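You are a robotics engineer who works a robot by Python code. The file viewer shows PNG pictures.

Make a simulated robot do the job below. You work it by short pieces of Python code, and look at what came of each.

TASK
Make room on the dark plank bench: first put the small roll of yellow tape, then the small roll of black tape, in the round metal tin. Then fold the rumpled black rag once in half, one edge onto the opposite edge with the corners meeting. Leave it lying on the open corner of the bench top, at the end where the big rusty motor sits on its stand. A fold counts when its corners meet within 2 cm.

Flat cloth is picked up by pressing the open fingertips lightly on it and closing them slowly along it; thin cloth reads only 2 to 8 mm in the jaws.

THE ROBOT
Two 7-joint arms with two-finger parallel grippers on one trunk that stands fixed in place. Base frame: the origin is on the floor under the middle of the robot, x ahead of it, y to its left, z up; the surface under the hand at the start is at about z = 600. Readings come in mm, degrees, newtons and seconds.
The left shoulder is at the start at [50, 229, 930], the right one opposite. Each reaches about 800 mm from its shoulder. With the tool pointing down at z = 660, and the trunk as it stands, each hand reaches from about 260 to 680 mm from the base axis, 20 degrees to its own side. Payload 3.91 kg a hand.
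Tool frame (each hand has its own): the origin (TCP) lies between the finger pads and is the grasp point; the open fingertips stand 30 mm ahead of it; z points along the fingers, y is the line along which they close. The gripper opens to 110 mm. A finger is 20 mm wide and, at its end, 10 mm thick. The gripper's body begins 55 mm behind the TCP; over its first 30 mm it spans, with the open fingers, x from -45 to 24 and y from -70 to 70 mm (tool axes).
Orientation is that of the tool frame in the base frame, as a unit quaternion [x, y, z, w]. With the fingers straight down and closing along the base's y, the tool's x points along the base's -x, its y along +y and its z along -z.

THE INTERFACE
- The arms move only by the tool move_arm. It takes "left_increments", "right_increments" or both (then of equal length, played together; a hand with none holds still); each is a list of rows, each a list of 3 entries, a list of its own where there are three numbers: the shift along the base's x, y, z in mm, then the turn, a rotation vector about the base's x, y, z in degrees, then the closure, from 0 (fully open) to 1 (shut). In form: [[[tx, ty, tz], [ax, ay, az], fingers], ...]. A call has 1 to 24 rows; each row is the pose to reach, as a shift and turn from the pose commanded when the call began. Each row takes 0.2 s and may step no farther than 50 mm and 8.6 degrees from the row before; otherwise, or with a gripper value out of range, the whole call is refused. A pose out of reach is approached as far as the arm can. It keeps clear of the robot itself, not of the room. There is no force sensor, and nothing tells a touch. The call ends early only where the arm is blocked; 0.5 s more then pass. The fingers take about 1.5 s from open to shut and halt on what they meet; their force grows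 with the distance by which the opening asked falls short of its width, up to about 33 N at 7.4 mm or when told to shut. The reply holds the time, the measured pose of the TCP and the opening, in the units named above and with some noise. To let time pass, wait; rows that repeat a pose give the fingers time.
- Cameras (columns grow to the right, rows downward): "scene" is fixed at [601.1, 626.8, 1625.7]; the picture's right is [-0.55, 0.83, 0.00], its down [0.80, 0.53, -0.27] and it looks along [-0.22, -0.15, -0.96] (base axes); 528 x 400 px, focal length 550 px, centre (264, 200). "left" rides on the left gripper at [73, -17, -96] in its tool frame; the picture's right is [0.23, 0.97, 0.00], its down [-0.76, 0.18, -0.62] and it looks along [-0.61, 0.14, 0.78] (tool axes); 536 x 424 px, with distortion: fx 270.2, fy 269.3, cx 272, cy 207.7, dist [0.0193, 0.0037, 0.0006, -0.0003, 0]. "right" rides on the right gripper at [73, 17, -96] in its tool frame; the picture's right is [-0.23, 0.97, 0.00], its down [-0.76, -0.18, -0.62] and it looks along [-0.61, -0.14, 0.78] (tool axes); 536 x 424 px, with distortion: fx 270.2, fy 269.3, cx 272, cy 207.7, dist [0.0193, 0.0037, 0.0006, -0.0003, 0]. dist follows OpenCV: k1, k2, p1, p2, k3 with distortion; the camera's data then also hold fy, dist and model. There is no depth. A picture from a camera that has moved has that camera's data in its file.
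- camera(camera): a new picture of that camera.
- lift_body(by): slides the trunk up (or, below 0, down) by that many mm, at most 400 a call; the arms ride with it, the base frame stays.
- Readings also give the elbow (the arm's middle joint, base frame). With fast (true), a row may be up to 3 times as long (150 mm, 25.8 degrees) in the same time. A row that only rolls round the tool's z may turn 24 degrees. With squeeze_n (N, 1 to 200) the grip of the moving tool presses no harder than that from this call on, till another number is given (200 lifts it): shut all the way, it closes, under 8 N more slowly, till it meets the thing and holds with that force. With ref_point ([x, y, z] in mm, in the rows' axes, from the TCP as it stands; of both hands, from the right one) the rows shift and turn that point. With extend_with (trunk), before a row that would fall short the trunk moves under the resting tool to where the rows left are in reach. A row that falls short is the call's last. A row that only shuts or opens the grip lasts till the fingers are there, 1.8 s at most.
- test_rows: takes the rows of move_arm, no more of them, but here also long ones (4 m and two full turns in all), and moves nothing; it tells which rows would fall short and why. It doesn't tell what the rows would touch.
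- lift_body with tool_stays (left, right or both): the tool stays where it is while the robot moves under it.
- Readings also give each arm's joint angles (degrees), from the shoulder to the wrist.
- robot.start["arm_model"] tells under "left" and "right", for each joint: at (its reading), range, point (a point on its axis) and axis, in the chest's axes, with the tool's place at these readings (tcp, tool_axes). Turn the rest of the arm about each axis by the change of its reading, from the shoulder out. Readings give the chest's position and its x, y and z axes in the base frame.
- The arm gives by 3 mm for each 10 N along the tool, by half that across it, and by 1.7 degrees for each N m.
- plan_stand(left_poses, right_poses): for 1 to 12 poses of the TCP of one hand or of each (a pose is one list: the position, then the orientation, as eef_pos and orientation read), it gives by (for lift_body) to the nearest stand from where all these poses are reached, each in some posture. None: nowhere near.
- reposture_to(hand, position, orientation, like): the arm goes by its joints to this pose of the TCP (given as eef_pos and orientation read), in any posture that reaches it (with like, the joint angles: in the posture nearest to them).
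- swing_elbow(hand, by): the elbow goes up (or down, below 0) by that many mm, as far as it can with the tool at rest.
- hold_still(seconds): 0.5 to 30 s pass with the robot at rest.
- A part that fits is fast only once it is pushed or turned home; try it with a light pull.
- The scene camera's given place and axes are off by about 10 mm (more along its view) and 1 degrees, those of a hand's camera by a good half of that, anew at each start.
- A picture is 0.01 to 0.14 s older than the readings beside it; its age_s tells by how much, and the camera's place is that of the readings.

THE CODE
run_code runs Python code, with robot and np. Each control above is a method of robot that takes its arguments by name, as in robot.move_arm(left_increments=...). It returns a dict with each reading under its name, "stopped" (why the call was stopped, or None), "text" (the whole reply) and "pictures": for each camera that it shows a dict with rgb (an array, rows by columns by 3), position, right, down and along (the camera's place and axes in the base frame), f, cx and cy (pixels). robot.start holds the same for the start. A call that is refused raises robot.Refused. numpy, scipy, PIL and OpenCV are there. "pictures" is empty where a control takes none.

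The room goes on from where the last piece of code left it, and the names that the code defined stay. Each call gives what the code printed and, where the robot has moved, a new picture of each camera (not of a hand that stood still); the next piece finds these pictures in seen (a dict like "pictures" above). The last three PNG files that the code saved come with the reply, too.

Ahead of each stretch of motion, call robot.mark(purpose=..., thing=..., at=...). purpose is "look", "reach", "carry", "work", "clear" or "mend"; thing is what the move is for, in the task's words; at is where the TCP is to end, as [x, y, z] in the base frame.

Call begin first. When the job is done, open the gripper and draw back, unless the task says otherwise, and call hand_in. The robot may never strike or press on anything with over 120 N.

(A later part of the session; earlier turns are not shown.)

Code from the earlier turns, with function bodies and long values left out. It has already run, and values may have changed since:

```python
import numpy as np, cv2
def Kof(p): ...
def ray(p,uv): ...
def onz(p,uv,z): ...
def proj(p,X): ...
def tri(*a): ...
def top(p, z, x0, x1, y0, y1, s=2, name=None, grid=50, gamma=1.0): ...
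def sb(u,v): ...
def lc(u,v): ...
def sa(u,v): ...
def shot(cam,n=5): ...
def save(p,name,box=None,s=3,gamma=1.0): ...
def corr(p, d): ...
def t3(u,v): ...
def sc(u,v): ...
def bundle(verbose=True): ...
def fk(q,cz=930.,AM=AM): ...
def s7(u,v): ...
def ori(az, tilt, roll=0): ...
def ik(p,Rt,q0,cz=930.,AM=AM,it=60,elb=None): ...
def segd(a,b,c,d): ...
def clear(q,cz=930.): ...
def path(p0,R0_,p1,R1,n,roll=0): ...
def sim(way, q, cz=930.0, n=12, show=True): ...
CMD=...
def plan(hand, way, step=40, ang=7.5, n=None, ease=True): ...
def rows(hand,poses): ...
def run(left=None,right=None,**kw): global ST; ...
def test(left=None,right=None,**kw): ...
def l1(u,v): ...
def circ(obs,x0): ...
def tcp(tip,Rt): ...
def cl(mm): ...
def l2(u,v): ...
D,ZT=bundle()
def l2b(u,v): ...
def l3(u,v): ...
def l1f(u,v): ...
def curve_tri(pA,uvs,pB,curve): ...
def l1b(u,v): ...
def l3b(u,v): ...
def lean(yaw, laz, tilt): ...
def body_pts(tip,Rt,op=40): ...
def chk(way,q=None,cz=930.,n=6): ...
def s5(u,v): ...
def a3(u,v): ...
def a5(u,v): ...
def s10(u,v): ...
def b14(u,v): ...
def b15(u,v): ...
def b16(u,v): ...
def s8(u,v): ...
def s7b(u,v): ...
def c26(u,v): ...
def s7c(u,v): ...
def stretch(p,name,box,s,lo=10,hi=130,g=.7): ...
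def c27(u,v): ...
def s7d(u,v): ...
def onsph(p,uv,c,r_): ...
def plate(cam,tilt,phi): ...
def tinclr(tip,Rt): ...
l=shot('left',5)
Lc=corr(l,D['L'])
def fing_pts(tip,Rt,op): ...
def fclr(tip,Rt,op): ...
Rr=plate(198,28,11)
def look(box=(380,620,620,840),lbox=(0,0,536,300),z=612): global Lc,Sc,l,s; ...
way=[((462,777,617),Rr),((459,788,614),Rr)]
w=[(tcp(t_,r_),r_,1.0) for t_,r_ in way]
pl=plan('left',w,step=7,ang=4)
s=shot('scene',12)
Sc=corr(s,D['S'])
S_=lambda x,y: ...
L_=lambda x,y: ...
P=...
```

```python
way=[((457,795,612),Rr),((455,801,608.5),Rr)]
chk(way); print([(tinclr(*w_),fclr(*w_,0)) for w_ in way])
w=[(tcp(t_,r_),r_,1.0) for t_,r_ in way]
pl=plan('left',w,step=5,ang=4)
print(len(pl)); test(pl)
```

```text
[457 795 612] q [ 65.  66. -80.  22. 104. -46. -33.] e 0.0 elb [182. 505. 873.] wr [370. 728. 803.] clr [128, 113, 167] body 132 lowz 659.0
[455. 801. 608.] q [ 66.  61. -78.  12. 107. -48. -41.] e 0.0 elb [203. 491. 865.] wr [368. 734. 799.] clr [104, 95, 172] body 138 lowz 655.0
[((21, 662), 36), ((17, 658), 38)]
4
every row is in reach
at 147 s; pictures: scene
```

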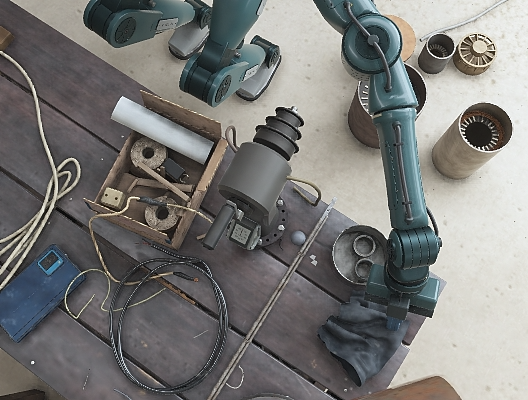

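```python
r=run(left=pl)
look(); stretch(s,'s.png',(305,280,415,390),10,20,130,.8)
```

```text
left [443.3, 791.1, 633.3] err [ 0.1 -0.7 -1.2] 0.4 open 0.0 q [65.8, 60.0, -77.3, 8.9, 107.4, -48.6, -43.2] elb [208.9, 489.9, 864.5]
t 148.5 stopped None chest [-0.4, -0.1, 930.5]
at 149 s; pictures: scene, left, t.png, l.png, s.png
```

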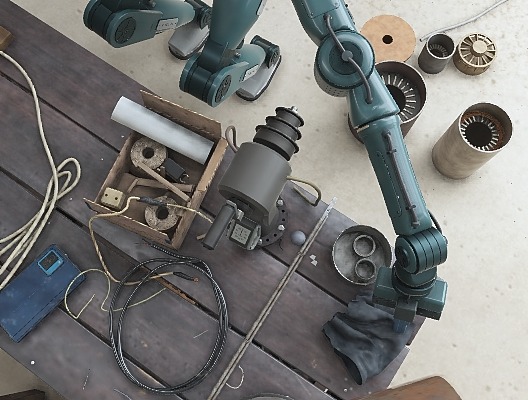

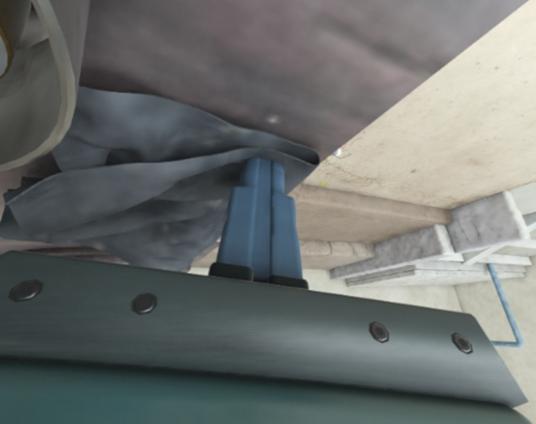

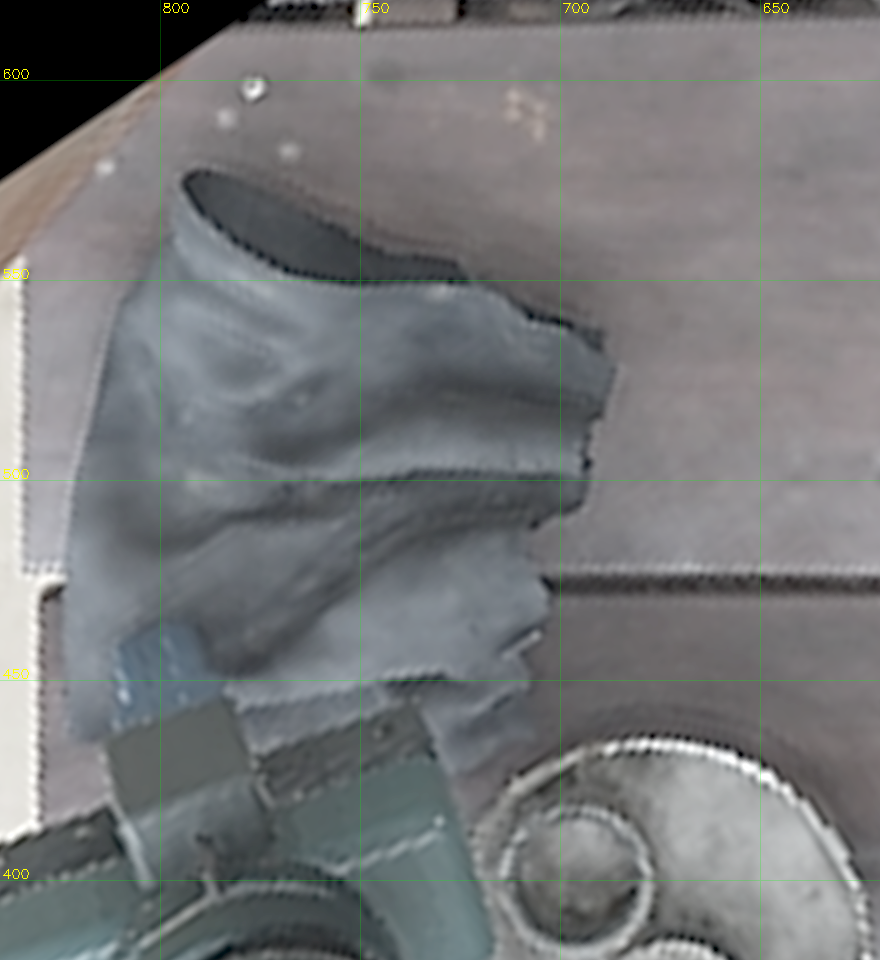

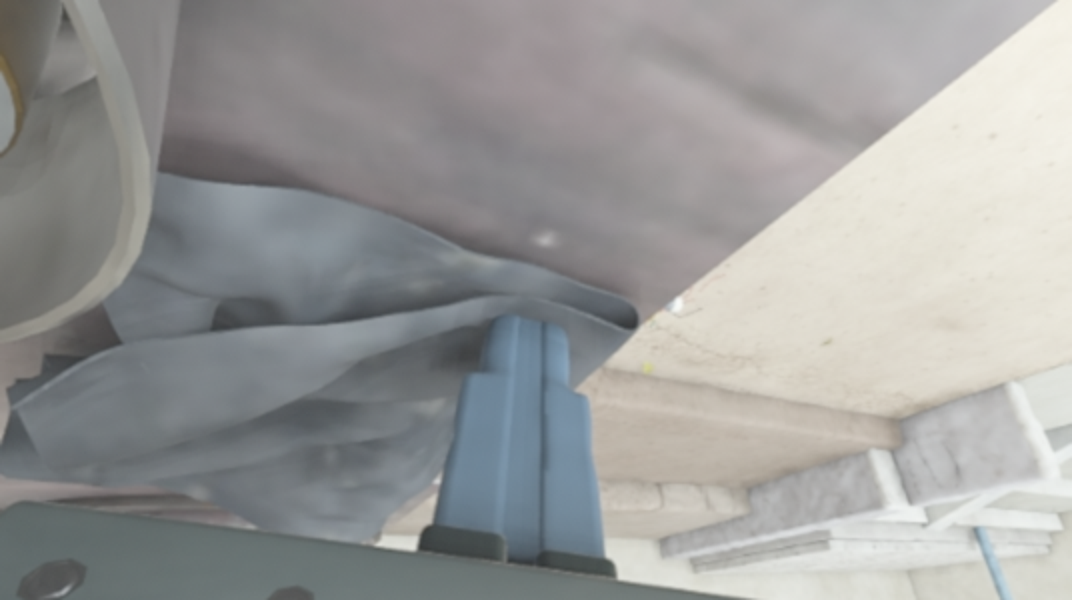

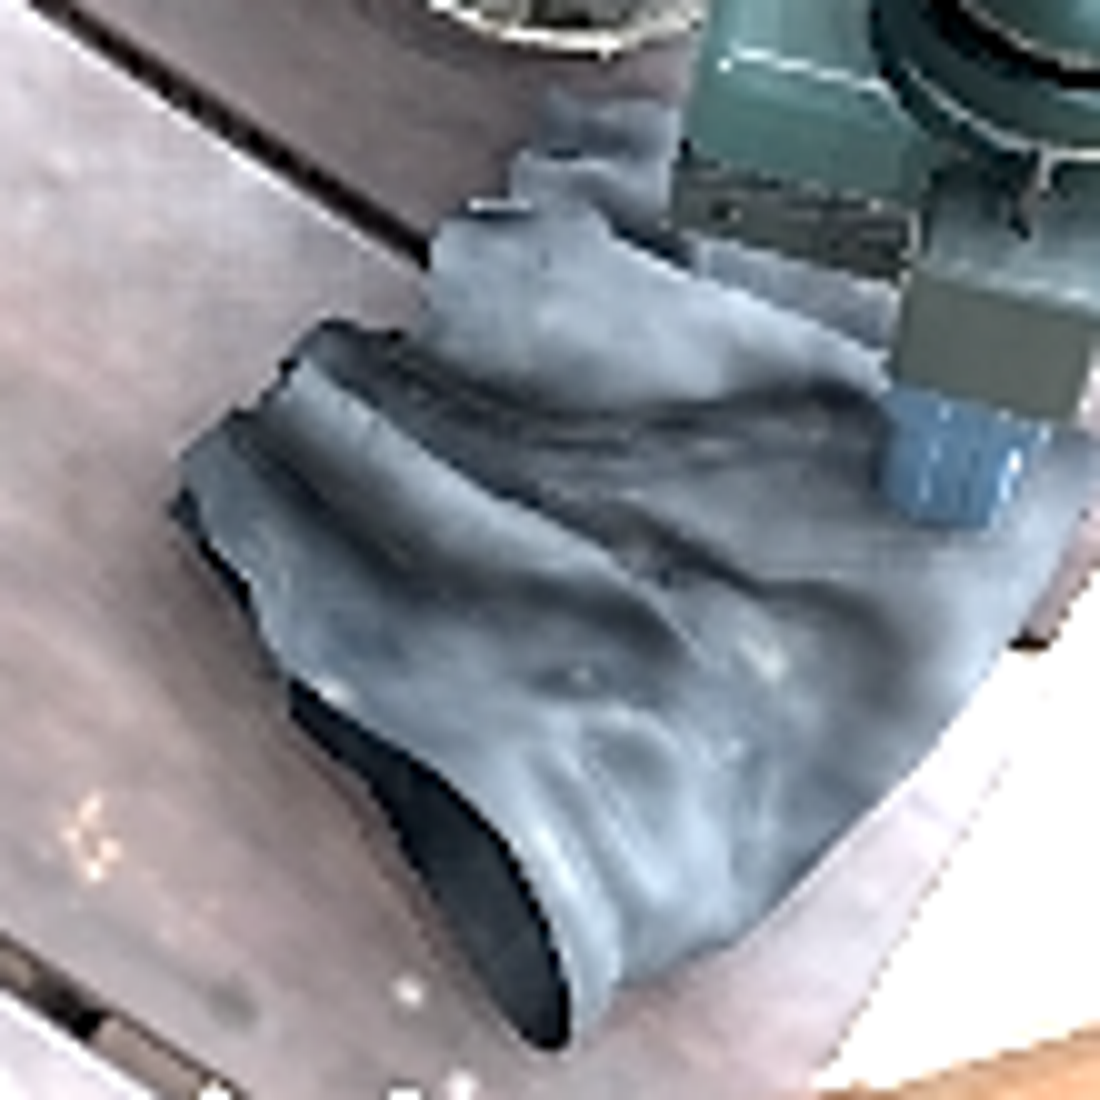

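```python
for c,ti,ph in [(203,30,11),(203,32,11),(206,30,11),(203,30,13)]:
    way=[((477,797,608.8),plate(c,ti,ph))]
    print(c,ti,ph,[(tinclr(*w_),fclr(*w_,0)) for w_ in way]); chk(way)
print('spread poses')
for yaw in (250,240,70):
  for tip,az,ti in [((515,708,612),22,21),((515,708,612),15,22),((515,708,612),25,19),((500,712,612),25,17)]:
    Rt=lean(yaw,az,ti)
    mid=lean((yaw+198)/2,az,ti)
    print(yaw,az,ti,'slope',round(np.degrees(np.arcsin(Rt.apply([0,1,0])[2])),1))
    q=chk([((470,750,690),mid)]) ; chk([((tip[0]-15,tip[1],670),Rt),(tip,Rt)],q=q)
```

```text
203 30 11 [((19, 656), 43)]
[477. 797. 609.] q [ 67.  57. -80.   8. 105. -45. -35.] e 1.0 elb [222. 478. 862.] wr [389. 719. 796.] clr [82, 71, 159] body 127 lowz 651.0
203 32 11 [((16, 654), 40)]
[477. 797. 609.] q [ 65.  63. -80.  19. 104. -42. -29.] e 0.0 elb [196. 495. 865.] wr [384. 719. 792.] clr [111, 97, 157] body 127 lowz 646.0
206 30 11 [((21, 656), 43)]
[477. 797. 609.] q [ 68.  57. -81.   9. 103. -45. -29.] e 0.0 elb [222. 479. 862.] wr [394. 716. 796.] clr [83, 71, 156] body 119 lowz 651.0
203 30 13 [((17, 654), 41)]
[477. 797. 609.] q [ 67.  61. -82.  16. 101. -43. -28.] e 0.0 elb [206. 490. 866.] wr [393. 715. 794.] clr [100, 86, 154] body 124 lowz 649.0
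spread poses
250 22 21 slope -15.4
[470 750 690] q [ 82.  68. -84.  27.  97. -67.   1.] e 0.0 elb [184. 509. 913.] wr [397. 720. 895.] clr [135, 114, 173] body 77 lowz 753.0
[500 708 670] q [ 80.  69. -86.  38.  95. -63.  39.] e 0.0 elb [180. 510. 908.] wr [427. 678. 875.] clr [138, 89, 134] body 56 lowz 726.0
[515 708 612] q [ 72.  58. -84.  21. 102. -58.  30.] e 0.0 elb [222. 482. 877.] wr [442. 678. 817.] clr [84, 53, 136] body 62 lowz 668.0
250 15 22 slope -17.9
[470 750 690] q [ 81.  67. -82.  23. 100. -68.  -3.] e 0.0 elb [189. 506. 911.] wr [390. 729. 894.] clr [130, 113, 181] body 82 lowz 749.0
[500 708 670] q [ 79.  69. -84.  37.  99. -63.  36.] e 0.0 elb [179. 511. 906.] wr [420. 687. 874.] clr [139, 95, 140] body 56 lowz 723.0
[515 708 612] q [ 72.  57. -82.  17. 105. -59.  25.] e 0.0 elb [227. 479. 875.] wr [435. 687. 816.] clr [79, 56, 141] body 66 lowz 665.0
250 25 19 slope -13.3
[470 750 690] q [ 83.  65. -85.  22.  96. -69.  -0.] e 0.0 elb [200. 501. 914.] wr [405. 720. 898.] clr [120, 102, 174] body 77 lowz 756.0
[500 708 670] q [ 81.  66. -87.  35.  94. -65.  38.] e 0.0 elb [191. 505. 908.] wr [435. 678. 878.] clr [127, 83, 136] body 58 lowz 730.0
[515 708 612] q [ 74.  52. -84.  10. 101. -61.  25.] e 0.0 elb [249. 461. 875.] wr [450. 678. 820.] clr [57, 31, 139] body 63 lowz 672.0
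250 25 17 slope -11.9
[470 750 690] q [ 85.  57. -85.   8.  97. -72.  -7.] e 1.2 elb [233. 479. 915.] wr [411. 722. 900.] clr [87, 73, 176] body 80 lowz 758.0
[485 712 670] q [ -49.  -23. -104.    2.   84. -111. -172.] e 1248.8 elb [-162.   90.  751.] wr [-372.  -19.  565.] clr [350, 607, 869] body 55 lowz 733.0
[500 712 612] q [  68.   62.  -73.   28.   91.  -62. -172.] e 540.1 elb [205. 493. 875.] wr [435. 679. 823.] clr [103, 65, 134] body 66 lowz 675.0
240 22 21 slope -12.7
[470 750 690] q [ 82.  68. -84.  27.  97. -67.  -4.] e 0.0 elb [184. 509. 913.] wr [397. 720. 895.] clr [135, 114, 173] body 81 lowz 754.0
[500 708 670] q [ 80.  69. -86.  38.  95. -63.  29.] e 0.0 elb [180. 510. 908.] wr [427. 678. 875.] clr [138, 89, 134] body 51 lowz 728.0
[515 708 612] q [ 72.  58. -84.  21. 102. -58.  20.] e 0.0 elb [222. 482. 877.] wr [442. 678. 817.] clr [84, 53, 136] body 61 lowz 670.0
240 15 22 slope -15.4
[470 750 690] q [ 81.  67. -82.  23. 100. -68.  -8.] e 0.0 elb [189. 506. 911.] wr [390. 729. 894.] clr [130, 113, 181] body 87 lowz 751.0
[500 708 670] q [ 79.  69. -84.  37.  99. -63.  26.] e 0.0 elb [179. 511. 906.] wr [420. 687. 874.] clr [139, 95, 140] body 53 lowz 725.0
[515 708 612] q [ 72.  57. -82.  17. 105. -59.  15.] e 0.0 elb [227. 479. 875.] wr [435. 687. 816.] clr [79, 56, 141] body 66 lowz 667.0
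240 25 19 slope -10.8
[470 750 690] q [ 83.  65. -85.  22.  96. -69.  -5.] e 0.0 elb [200. 501. 914.] wr [405. 720. 898.] clr [120, 102, 174] body 81 lowz 758.0
[500 708 670] q [ 81.  66. -87.  35.  94. -65.  28.] e 0.0 elb [191. 505. 908.] wr [435. 678. 878.] clr [127, 83, 136] body 53 lowz 732.0
[515 708 612] q [ 74.  52. -83.  10. 101. -61.  15.] e 0.0 elb [249. 461. 875.] wr [450. 678. 820.] clr [57, 31, 139] body 61 lowz 674.0
240 25 17 slope -9.7
[470 750 690] q [ 85.  57. -85.   8.  97. -72. -12.] e 1.2 elb [233. 479. 915.] wr [411. 722. 900.] clr [87, 73, 176] body 84 lowz 760.0
[485 712 670] q [ -55.  -23. -108.    2.   80. -110. -172.] e 1249.1 elb [-180.   90.  774.] wr [-407.  -19.  609.] clr [350, 617, 877] body 52 lowz 734.0
[500 712 612] q [  69.   61.  -74.   27.   92.  -63. -172.] e 576.2 elb [208. 491. 876.] wr [436. 679. 824.] clr [100, 63, 134] body 65 lowz 676.0
70 22 21 slope 15.4
[470 750 690] q [ 81.  68. -81.  27.  96. -67. -89.] e 0.0 elb [184. 508. 912.] wr [397. 720. 895.] clr [135, 114, 173] body 112 lowz 744.0
[500 708 670] q [  78.   69.  -82.   38.   93.  -64. -141.] e 0.0 elb [180. 510. 905.] wr [427. 678. 875.] clr [138, 89, 134] body 107 lowz 726.0
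[515 708 612] q [  71.   58.  -81.   21.   99.  -59. -150.] e 0.0 elb [222. 482. 876.] wr [442. 678. 817.] clr [84, 53, 136] body 119 lowz 668.0
70 15 22 slope 17.9
[470 750 690] q [ 80.  67. -80.  23.  98. -68. -92.] e 0.0 elb [189. 506. 910.] wr [390. 729. 894.] clr [129, 113, 181] body 116 lowz 743.0
[500 708 670] q [  77.   69.  -80.   37.   96.  -64. -144.] e 0.0 elb [179. 511. 903.] wr [420. 687. 874.] clr [138, 95, 140] body 109 lowz 723.0
[515 708 612] q [  71.   57.  -78.   17.  102.  -59. -155.] e 0.0 elb [226. 478. 873.] wr [435. 687. 816.] clr [79, 56, 141] body 121 lowz 665.0
70 25 19 slope 13.3
[470 750 690] q [ 83.  65. -83.  22.  95. -69. -90.] e 0.0 elb [200. 501. 913.] wr [405. 720. 898.] clr [119, 102, 174] body 113 lowz 748.0
[500 708 670] q [  80.   66.  -84.   35.   93.  -66. -142.] e 0.0 elb [191. 505. 906.] wr [435. 678. 878.] clr [126, 83, 136] body 109 lowz 730.0
[515 708 612] q [  74.   52.  -81.   10.   99.  -61. -155.] e 0.0 elb [248. 462. 875.] wr [450. 678. 820.] clr [57, 31, 139] body 121 lowz 672.0
70 25 17 slope 11.9
[470 750 690] q [ 85.  57. -84.   8.  96. -72. -97.] e 1.2 elb [233. 479. 915.] wr [411. 722. 900.] clr [87, 73, 176] body 115 lowz 751.0
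[485 712 670] q [  80.   68.  -86.   35.   94.  -68. -143.] e 0.0 elb [185. 508. 909.] wr [427. 685. 880.] clr [133, 92, 141] body 108 lowz 733.0
[500 712 612] q [  73.   55.  -83.   13.  100.  -63. -154.] e 0.0 elb [238. 471. 877.] wr [442. 685. 822.] clr [67, 44, 142] body 119 lowz 675.0
at 149 s; pictures: none, as the robot has not moved
```

```python
way=[((477,797,608.8),plate(203,32,12))]
w=[(tcp(t_,r_),r_,1.0) for t_,r_ in way]
pl=plan('left',w,step=7,ang=2.5)
print(len(pl)); test(pl)
robot.mark(purpose='work',thing='rumpled black rag',at=[float(v) for v in w[-1][0].round()])
r=run(left=pl)
look()
```

```text
5
every row is in reach
left [464.5, 786.6, 634.5] err [0.1 0.7 0.8] 0.4 open 0.0 q [66.0, 63.2, -84.6, 20.1, 105.4, -40.9, -28.0] elb [197.9, 496.7, 866.5]
t 150.1 stopped None chest [-0.4, -0.1, 930.5]
at 150 s; pictures: scene, left, t.png, l.png
```

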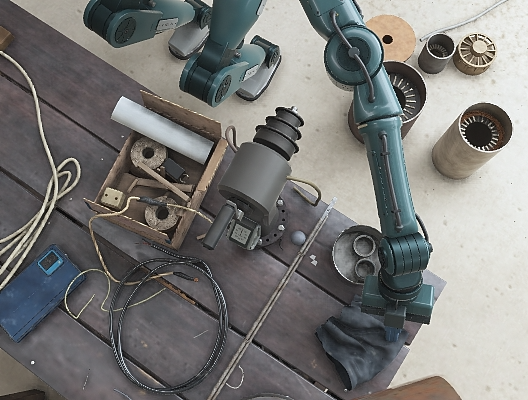

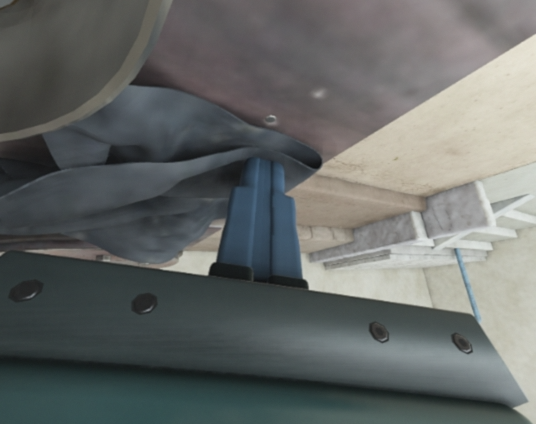

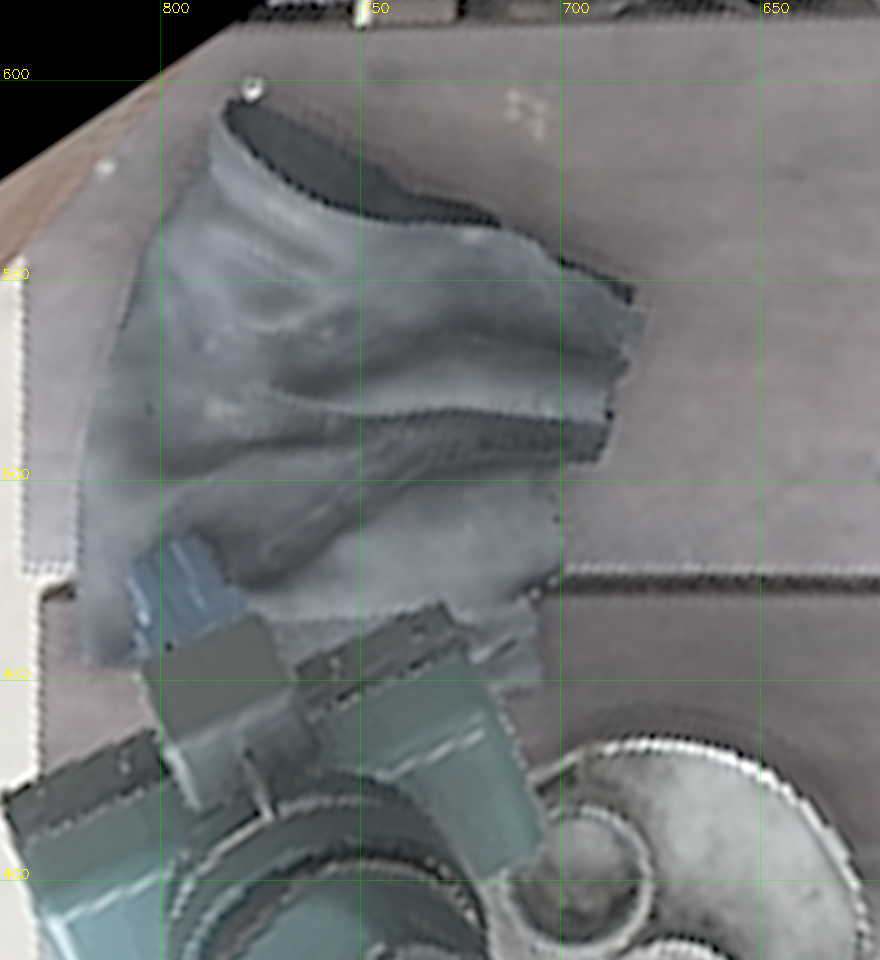

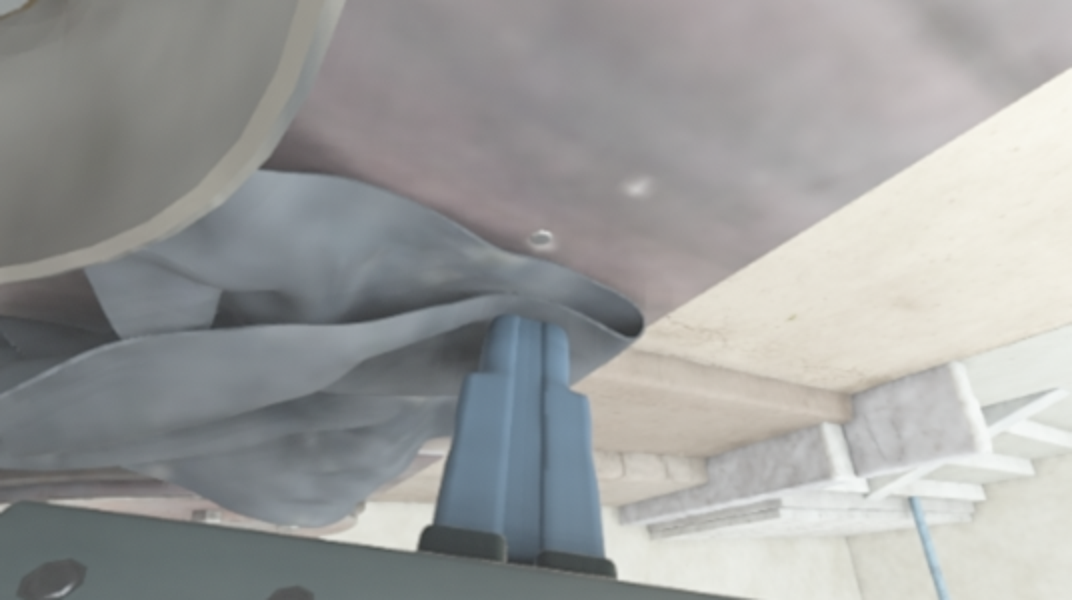

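```python
R0=CMD['left'][1]; tip0=np.array([477,797,608.8]); ax=R0.apply([0,0,1])
Rs=lean(247,21,22)
way=[(tip0-ax*15+[0,0,20],R0),((476,755,680),lean(222,27,26)),((500,706,672),Rs)]
chk(way); print([(tinclr(*w_),fclr(*w_,0)) for w_ in way])
pl=plan('left',[(tcp(t_,r_),r_,1.0) for t_,r_ in way],step=20,ang=6.5)
print(len(pl)); test(pl)
```

```text
[471. 791. 641.] q [ 71.  72. -89.  36.  97. -42. -16.] e 0.0 elb [159. 518. 894.] wr [379. 710. 824.] clr [157, 119, 153] body 121 lowz 678.0
[476 755 680] q [ 80.  72. -87.  36.  98. -58.   4.] e 0.0 elb [162. 518. 911.] wr [390. 711. 878.] clr [157, 125, 161] body 72 lowz 739.0
[500 706 672] q [ 81.  70. -88.  41.  97. -61.  37.] e 0.0 elb [173. 514. 911.] wr [423. 676. 876.] clr [147, 91, 131] body 51 lowz 727.0
[((42, 685), 53), ((102, 739), 65), ((87, 726), 56)]
11
every row is in reach
at 150 s; pictures: scene
```

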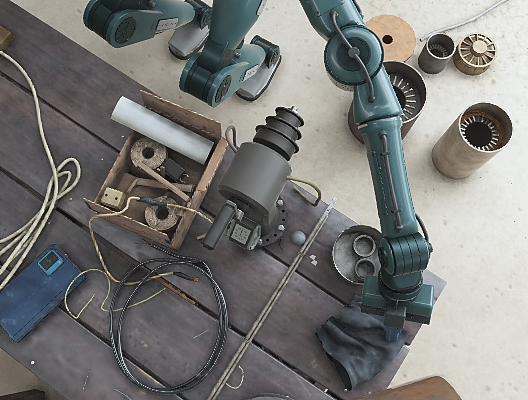

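```python
robot.mark(purpose='reach',thing='rumpled black rag',at=[float(v) for v in pl[-1][0].round()])
w=[(tcp(t_,r_),r_,1.0) for t_,r_ in [way[0],((468,762,690),lean(222,27,26))]]
pl=plan('left',w,step=20,ang=6.5); test(pl)
r=run(left=pl)
look(); stretch(s,'s.png',(300,280,410,395),9,20,130,.8)
```

```text
every row is in reach
left [457.2, 755.5, 715.5] err [ 0.9 -0.5 -1.5] 0.3 open 0.0 q [79.5, 73.0, -84.0, 35.5, 97.1, -59.7, 2.8] elb [161.6, 518.8, 913.2]
t 152.0 stopped None chest [-0.3, -0.1, 930.5]
at 152 s; pictures: scene, left, t.png, l.png, s.png
```

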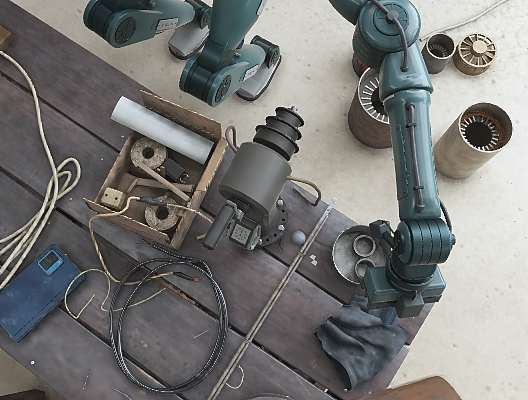

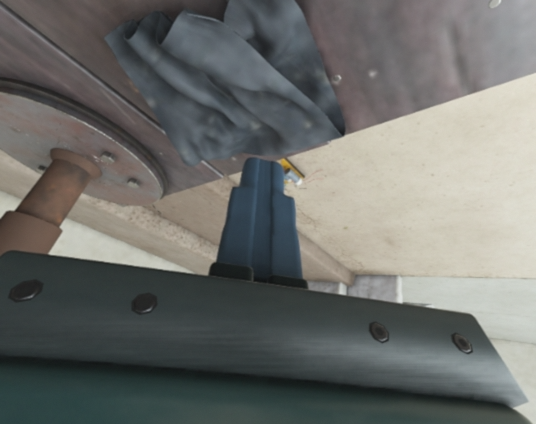

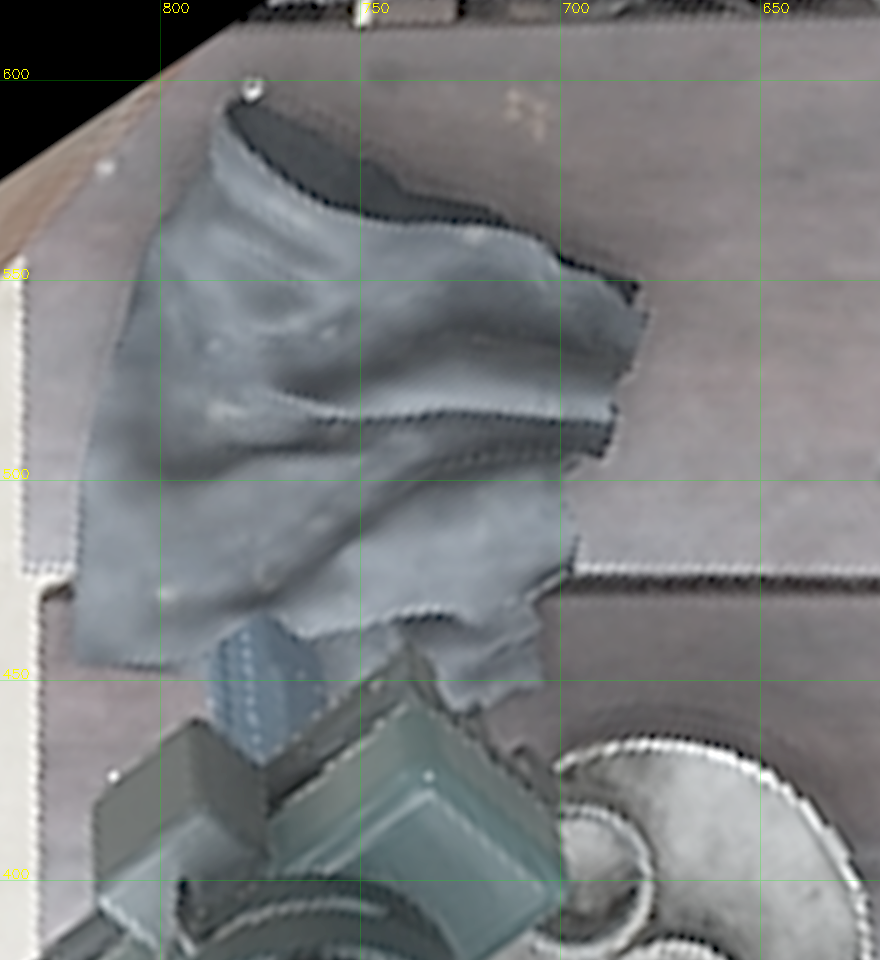

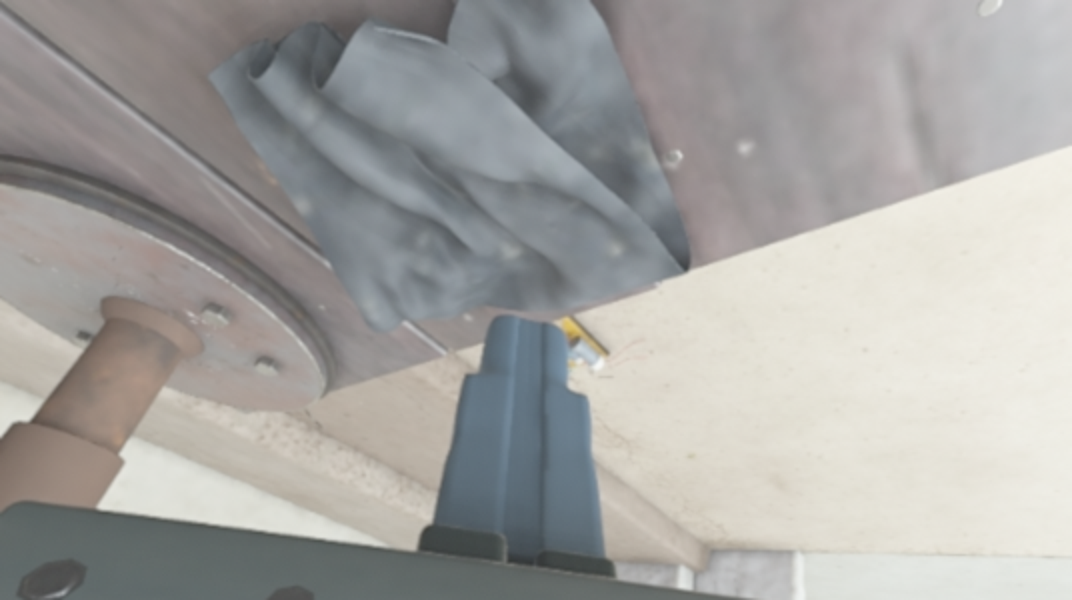

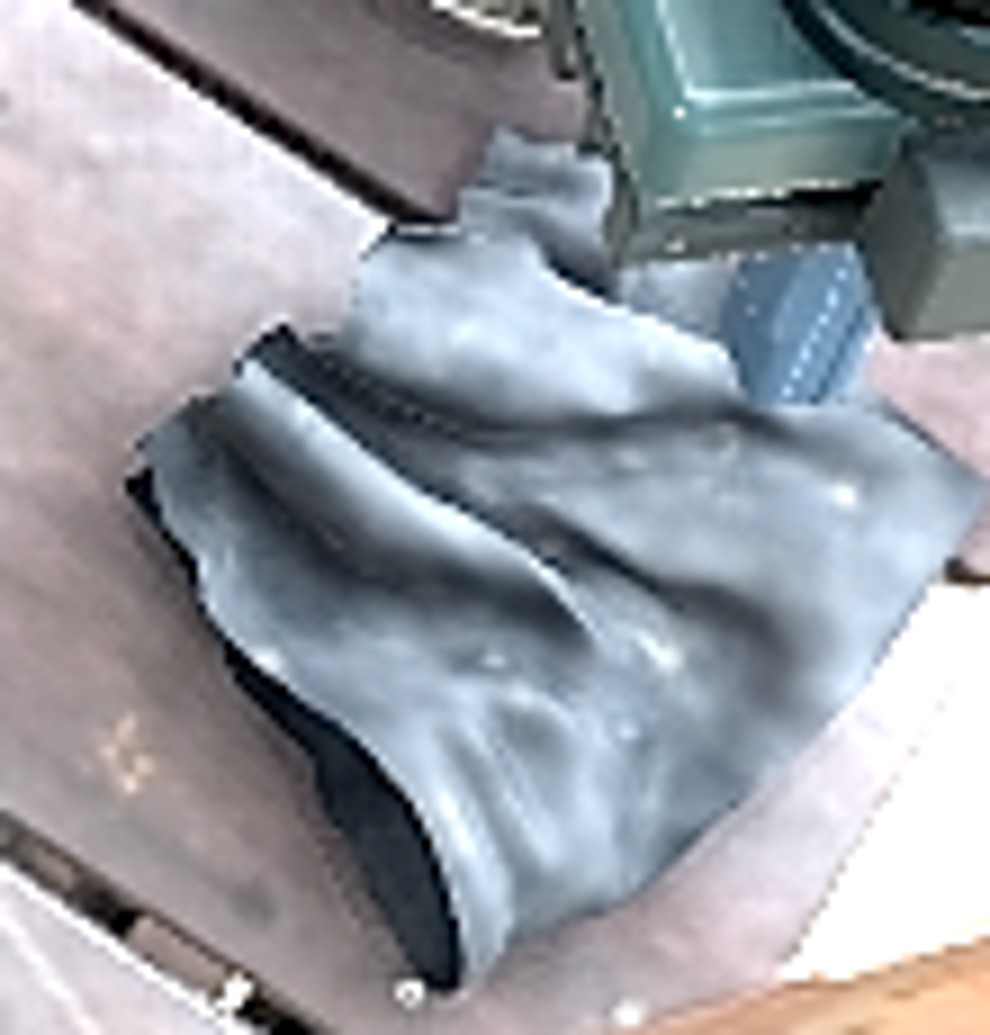

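```python
Sc1,Lc1,s1,l1=Sc,Lc,s,l
stretch(l,'l.png',(90,0,300,110),5,20,130,.8)
```

```text
at 152 s; pictures: l.png
```

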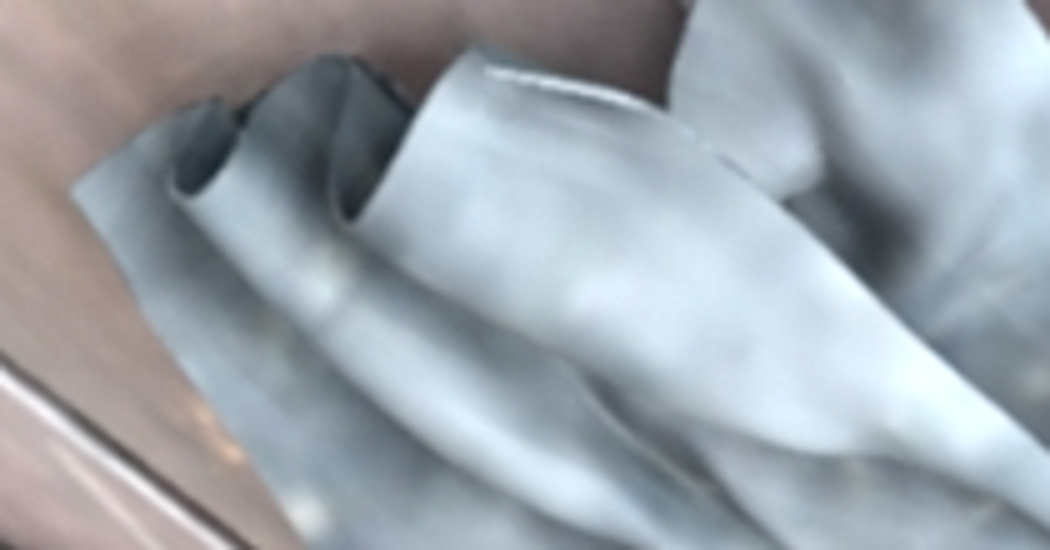

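```python
S_=lambda x,y:(300+x/9-.5,280+y/9-.5)
L_=lambda x,y:(90+x/5-.5,0+y/5-.5)
P={'Br':((392,225),(485,72)),'Br2':((360,255),(472,48)),'Bl':((133,447),(72,190)),'nearridge':((338,338),(348,222)),'valley':((280,325),(335,57)),'midridge':((235,375),(185,197)),'valley2':((205,398),(215,98)),'Aend':((462,195),(680,30)),'notch':((540,235),(825,170))}
for k,(a,b) in P.items(): print(k,tri((Sc,S_(*a)),(Lc,L_(*b))))
print('c2',onz(Sc,S_(500,127),606)); print('c1',onz(Sc,S_(125,485),606))
```

```text
Br (array([479.8, 696.1, 635.1]), [0.8, 0.8])
Br2 (array([486.9, 694.8, 624.6]), [1.0, 1.0])
Bl (array([543.1, 677.2, 628.4]), [0.5, 0.5])
nearridge (array([504.3, 697.6, 638.6]), [0.2, 0.2])
valley (array([506.6, 688.3, 618.9]), [0.1, 0.1])
midridge (array([521.2, 685.5, 636.9]), [0.3, 0.3])
valley2 (array([526.5, 683.2, 616.8]), [0.7, 0.7])
Aend (array([465.7, 705.6, 624.6]), [1.2, 1.2])
notch (array([462.9, 723.5, 622.3]), [2.2, 2.2])
c2 [447.49880007 704.98238947 606.        ]
c1 [548.71914181 680.44347998 606.        ]
at 152 s; pictures: none, as the robot has not moved
```

```python
Rs=lean(250,21,21.5)
u=Rs.apply([0,1,0]); u=u*np.sign(u[0]); print(u.round(2))
def cen(P2,op): return np.array(P2,float)-u*(op/2+5)
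way=[((492,725,680),lean(238,23,23)),(cen((517,699,655),0),Rs)]
q=chk(way); print([(tinclr(*w_),fclr(*w_,0)) for w_ in way])
SP=[((519,699,634),0),((520,699,630),14),((522,699,630),28),((523,699,631),40)]
chk([(cen(p_,o),Rs) for p_,o in SP],q=q); print([(tinclr(cen(p_,o),Rs),fclr(cen(p_,o),Rs,o),(cen(p_,o)-u*(o/2+5)).round()) for p_,o in SP])
pl=plan('left',[(tcp(t_,r_),r_,1.0) for t_,r_ in way],step=18,ang=6.5); test(pl)
```

```text
[ 0.89 -0.36  0.28]
[492 725 680] q [ 80.  70. -85.  38.  96. -62.  24.] e 0.0 elb [172. 514. 910.] wr [413. 691. 883.] clr [147, 105, 144] body 57 lowz 736.0
[513. 701. 654.] q [ 78.  66. -86.  36.  97. -61.  38.] e 0.0 elb [192. 504. 900.] wr [437. 672. 858.] clr [123, 74, 129] body 53 lowz 709.0
[((92, 735), 59), ((68, 708), 55)]
[515. 701. 633.] q [ 75.  64. -85.  32.  99. -58.  36.] e 0.0 elb [200. 498. 891.] wr [439. 672. 837.] clr [112, 66, 129] body 54 lowz 688.0
[509. 703. 627.] q [ 74.  64. -85.  33. 100. -58.  36.] e 0.0 elb [196. 500. 889.] wr [434. 674. 831.] clr [115, 69, 129] body 56 lowz 682.0
[505. 706. 625.] q [ 73.  65. -85.  33. 100. -57.  35.] e 0.0 elb [193. 502. 888.] wr [430. 677. 829.] clr [119, 73, 130] body 57 lowz 680.0
[501. 708. 624.] q [ 73.  66. -85.  34. 100. -57.  35.] e 0.0 elb [189. 504. 889.] wr [425. 679. 829.] clr [123, 77, 131] body 59 lowz 679.0
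[((48, 687), 46, array([510., 703., 631.])), ((43, 681), 33, array([499., 708., 623.])), ((41, 679), 24, array([488., 713., 619.])), ((41, 679), 16, array([478., 717., 617.]))]
every row is in reach
at 152 s; pictures: scene
```

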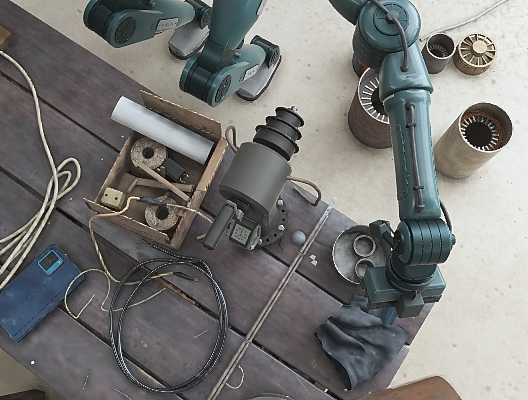

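```python
Rs=lean(248,22,21)
u=Rs.apply([0,1,0]); u=u*np.sign(u[0]); print(u.round(2))
way=[((492,725,680),lean(237,23,23)),(cen((516,699,653),0),Rs)]
chk(way)
pl=plan('left',[(tcp(t_,r_),r_,1.0) for t_,r_ in way],step=18,ang=6.5); test(pl)
r=run(left=pl)
look(); stretch(l,'l.png',(140,0,440,220),4,15,130,.75)
```

```text
[ 0.88 -0.39  0.26]
[492 725 680] q [ 80.  70. -85.  38.  96. -62.  23.] e 0.0 elb [172. 514. 910.] wr [413. 691. 883.] clr [147, 105, 144] body 56 lowz 736.0
[512. 701. 652.] q [ 78.  66. -86.  35.  97. -61.  36.] e 0.0 elb [193. 503. 900.] wr [439. 671. 857.] clr [122, 73, 129] body 53 lowz 708.0
every row is in reach
left [502.2, 695.8, 677.1] err [ 0.6 -1.1 -2.6] 0.3 open 0.0 q [79.3, 65.9, -90.2, 36.1, 99.1, -59.6, 36.5] elb [193.5, 502.5, 902.7]
t 153.6 stopped None chest [0.4, 0.3, 928.4]
at 154 s; pictures: scene, left, t.png, l.png
```

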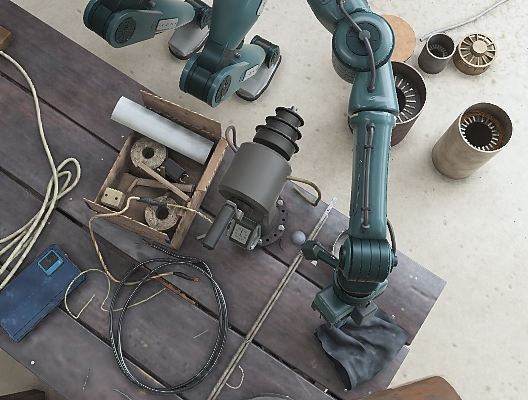

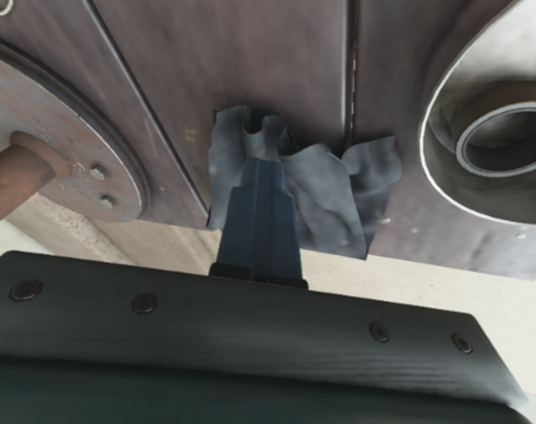

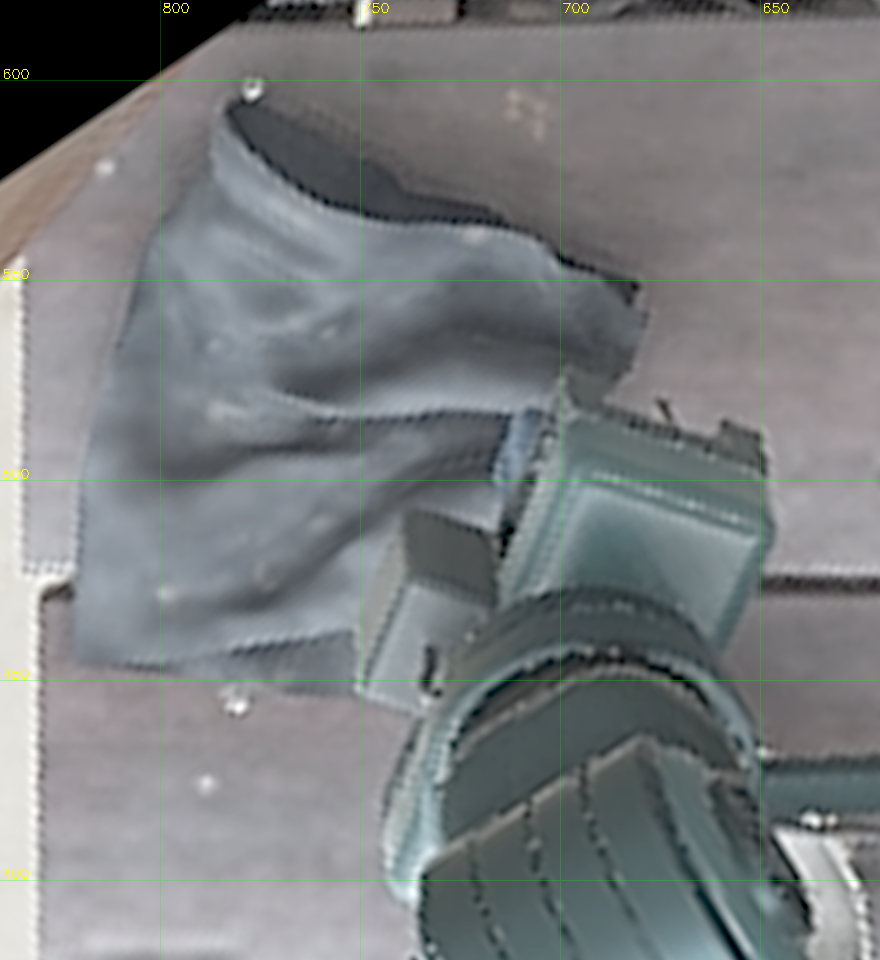

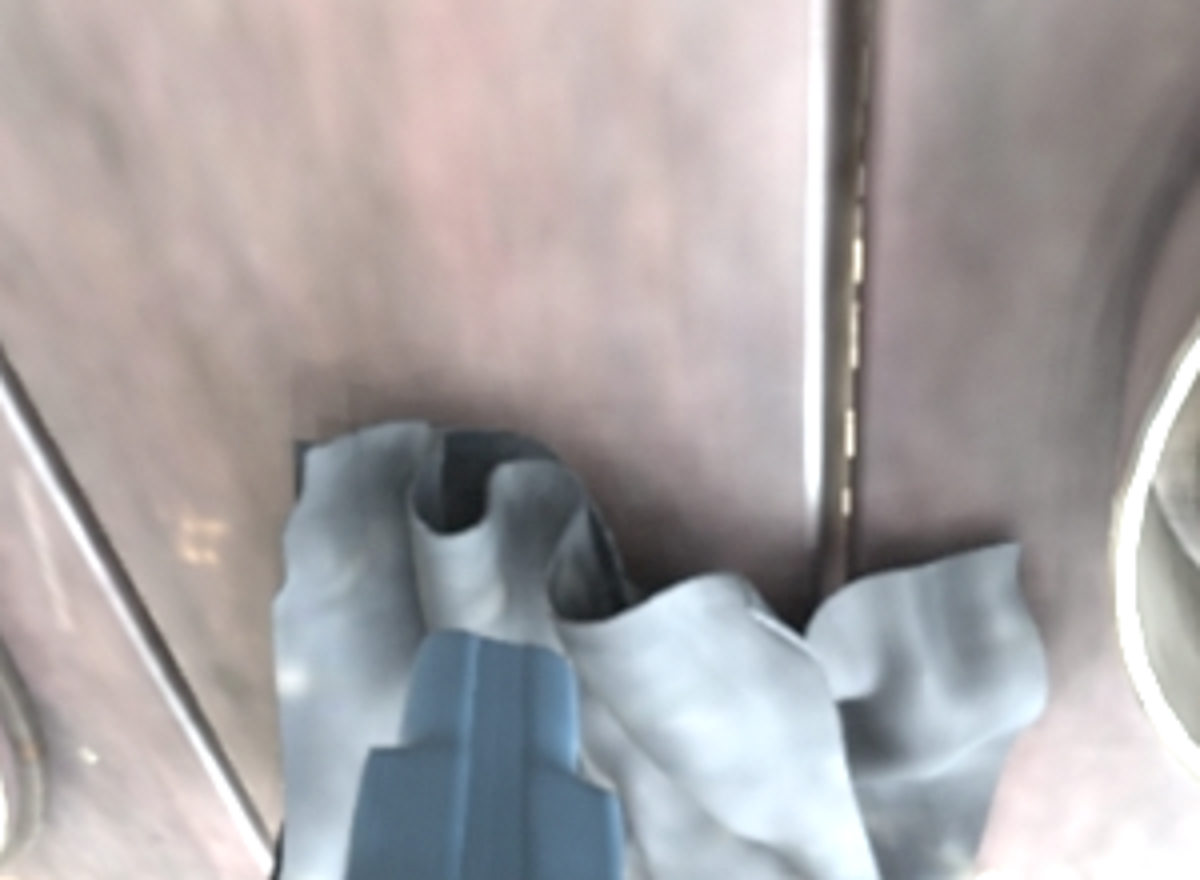

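```python
L2=lambda x,y:(140+x/4-.5,0+y/4-.5)
P={'Br':((392,225),(755,618)),'Br2':((360,255),(725,575)),'Bl':((133,447),(308,450)),'c1':((125,485),(297,440)),'c2':((500,127),(1018,545)),'nearridge':((338,338),(575,622)),'valley':((280,325),(540,460)),'midridge':((235,375),(445,535)),'valley2':((205,398),(425,422)),'Aend':((462,195),(815,615)),'notch':((540,235),(880,690))}
for k,(a,b) in P.items(): print(k,tri((Sc1,S_(*a)),(Lc,L2(*b))))
for uu in [(440,430),(520,435),(580,480),(625,580)]: print(uu,[onz(Lc,L2(*uu),z).round() for z in (605,612,620)])
```

```text
Br (array([478.4, 695.9, 636.2]), [1.7, 1.7])
Br2 (array([484.9, 695. , 627.2]), [2.6, 2.6])
Bl (array([542.6, 677.2, 626.8]), [0.6, 0.6])
c1 (array([549.3, 680. , 619.1]), [0.3, 0.3])
c2 (array([446.4, 705.3, 604.9]), [1.0, 1.0])
nearridge (array([503.2, 698.6, 635.6]), [1.0, 1.0])
valley (array([508.6, 686.3, 618.7]), [2.9, 2.9])
midridge (array([520.4, 685.9, 634.2]), [0.8, 0.8])
valley2 (array([527.8, 682. , 614.9]), [2.5, 2.5])
Aend (array([468.5, 703.1, 628.1]), [2.3, 2.3])
notch (array([462.5, 721.8, 619.3]), [0.6, 0.6])
(440, 430) [array([532., 686., 605.]), array([529., 683., 612.]), array([524., 679., 620.])]
(520, 435) [array([519., 687., 605.]), array([516., 684., 612.]), array([512., 679., 620.])]
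(580, 480) [array([510., 695., 605.]), array([507., 691., 612.]), array([504., 686., 620.])]
(625, 580) [array([505., 714., 605.]), array([503., 709., 612.]), array([500., 703., 620.])]
at 154 s; pictures: none, as the robot has not moved
```

```python
SP=[((517,699,641),0),((518,699,633),0),((519,699,631),7),((520,699,630),14),((521,699,629),21),((522,699,629),28)]
pl=[(tcp(cen(p_,o),Rs),Rs,cl(o) if o else 1.0) for p_,o in SP]
test(pl)
robot.mark(purpose='work',thing='rumpled black rag',at=[float(v) for v in pl[-1][0].round()])
r=run(left=pl)
look(); stretch(l,'l.png',(140,0,440,220),4,15,130,.75)
```

```text
every row is in reach
left [495.4, 701.5, 651.3] err [ 0.1 -0.9 -0.8] 0.2 open 27.4 q [74.8, 64.6, -88.6, 32.6, 101.8, -57.4, 33.1] elb [194.3, 500.8, 887.0]
t 155.1 stopped None chest [0.4, 0.3, 928.4]
at 155 s; pictures: scene, left, t.png, l.png
```

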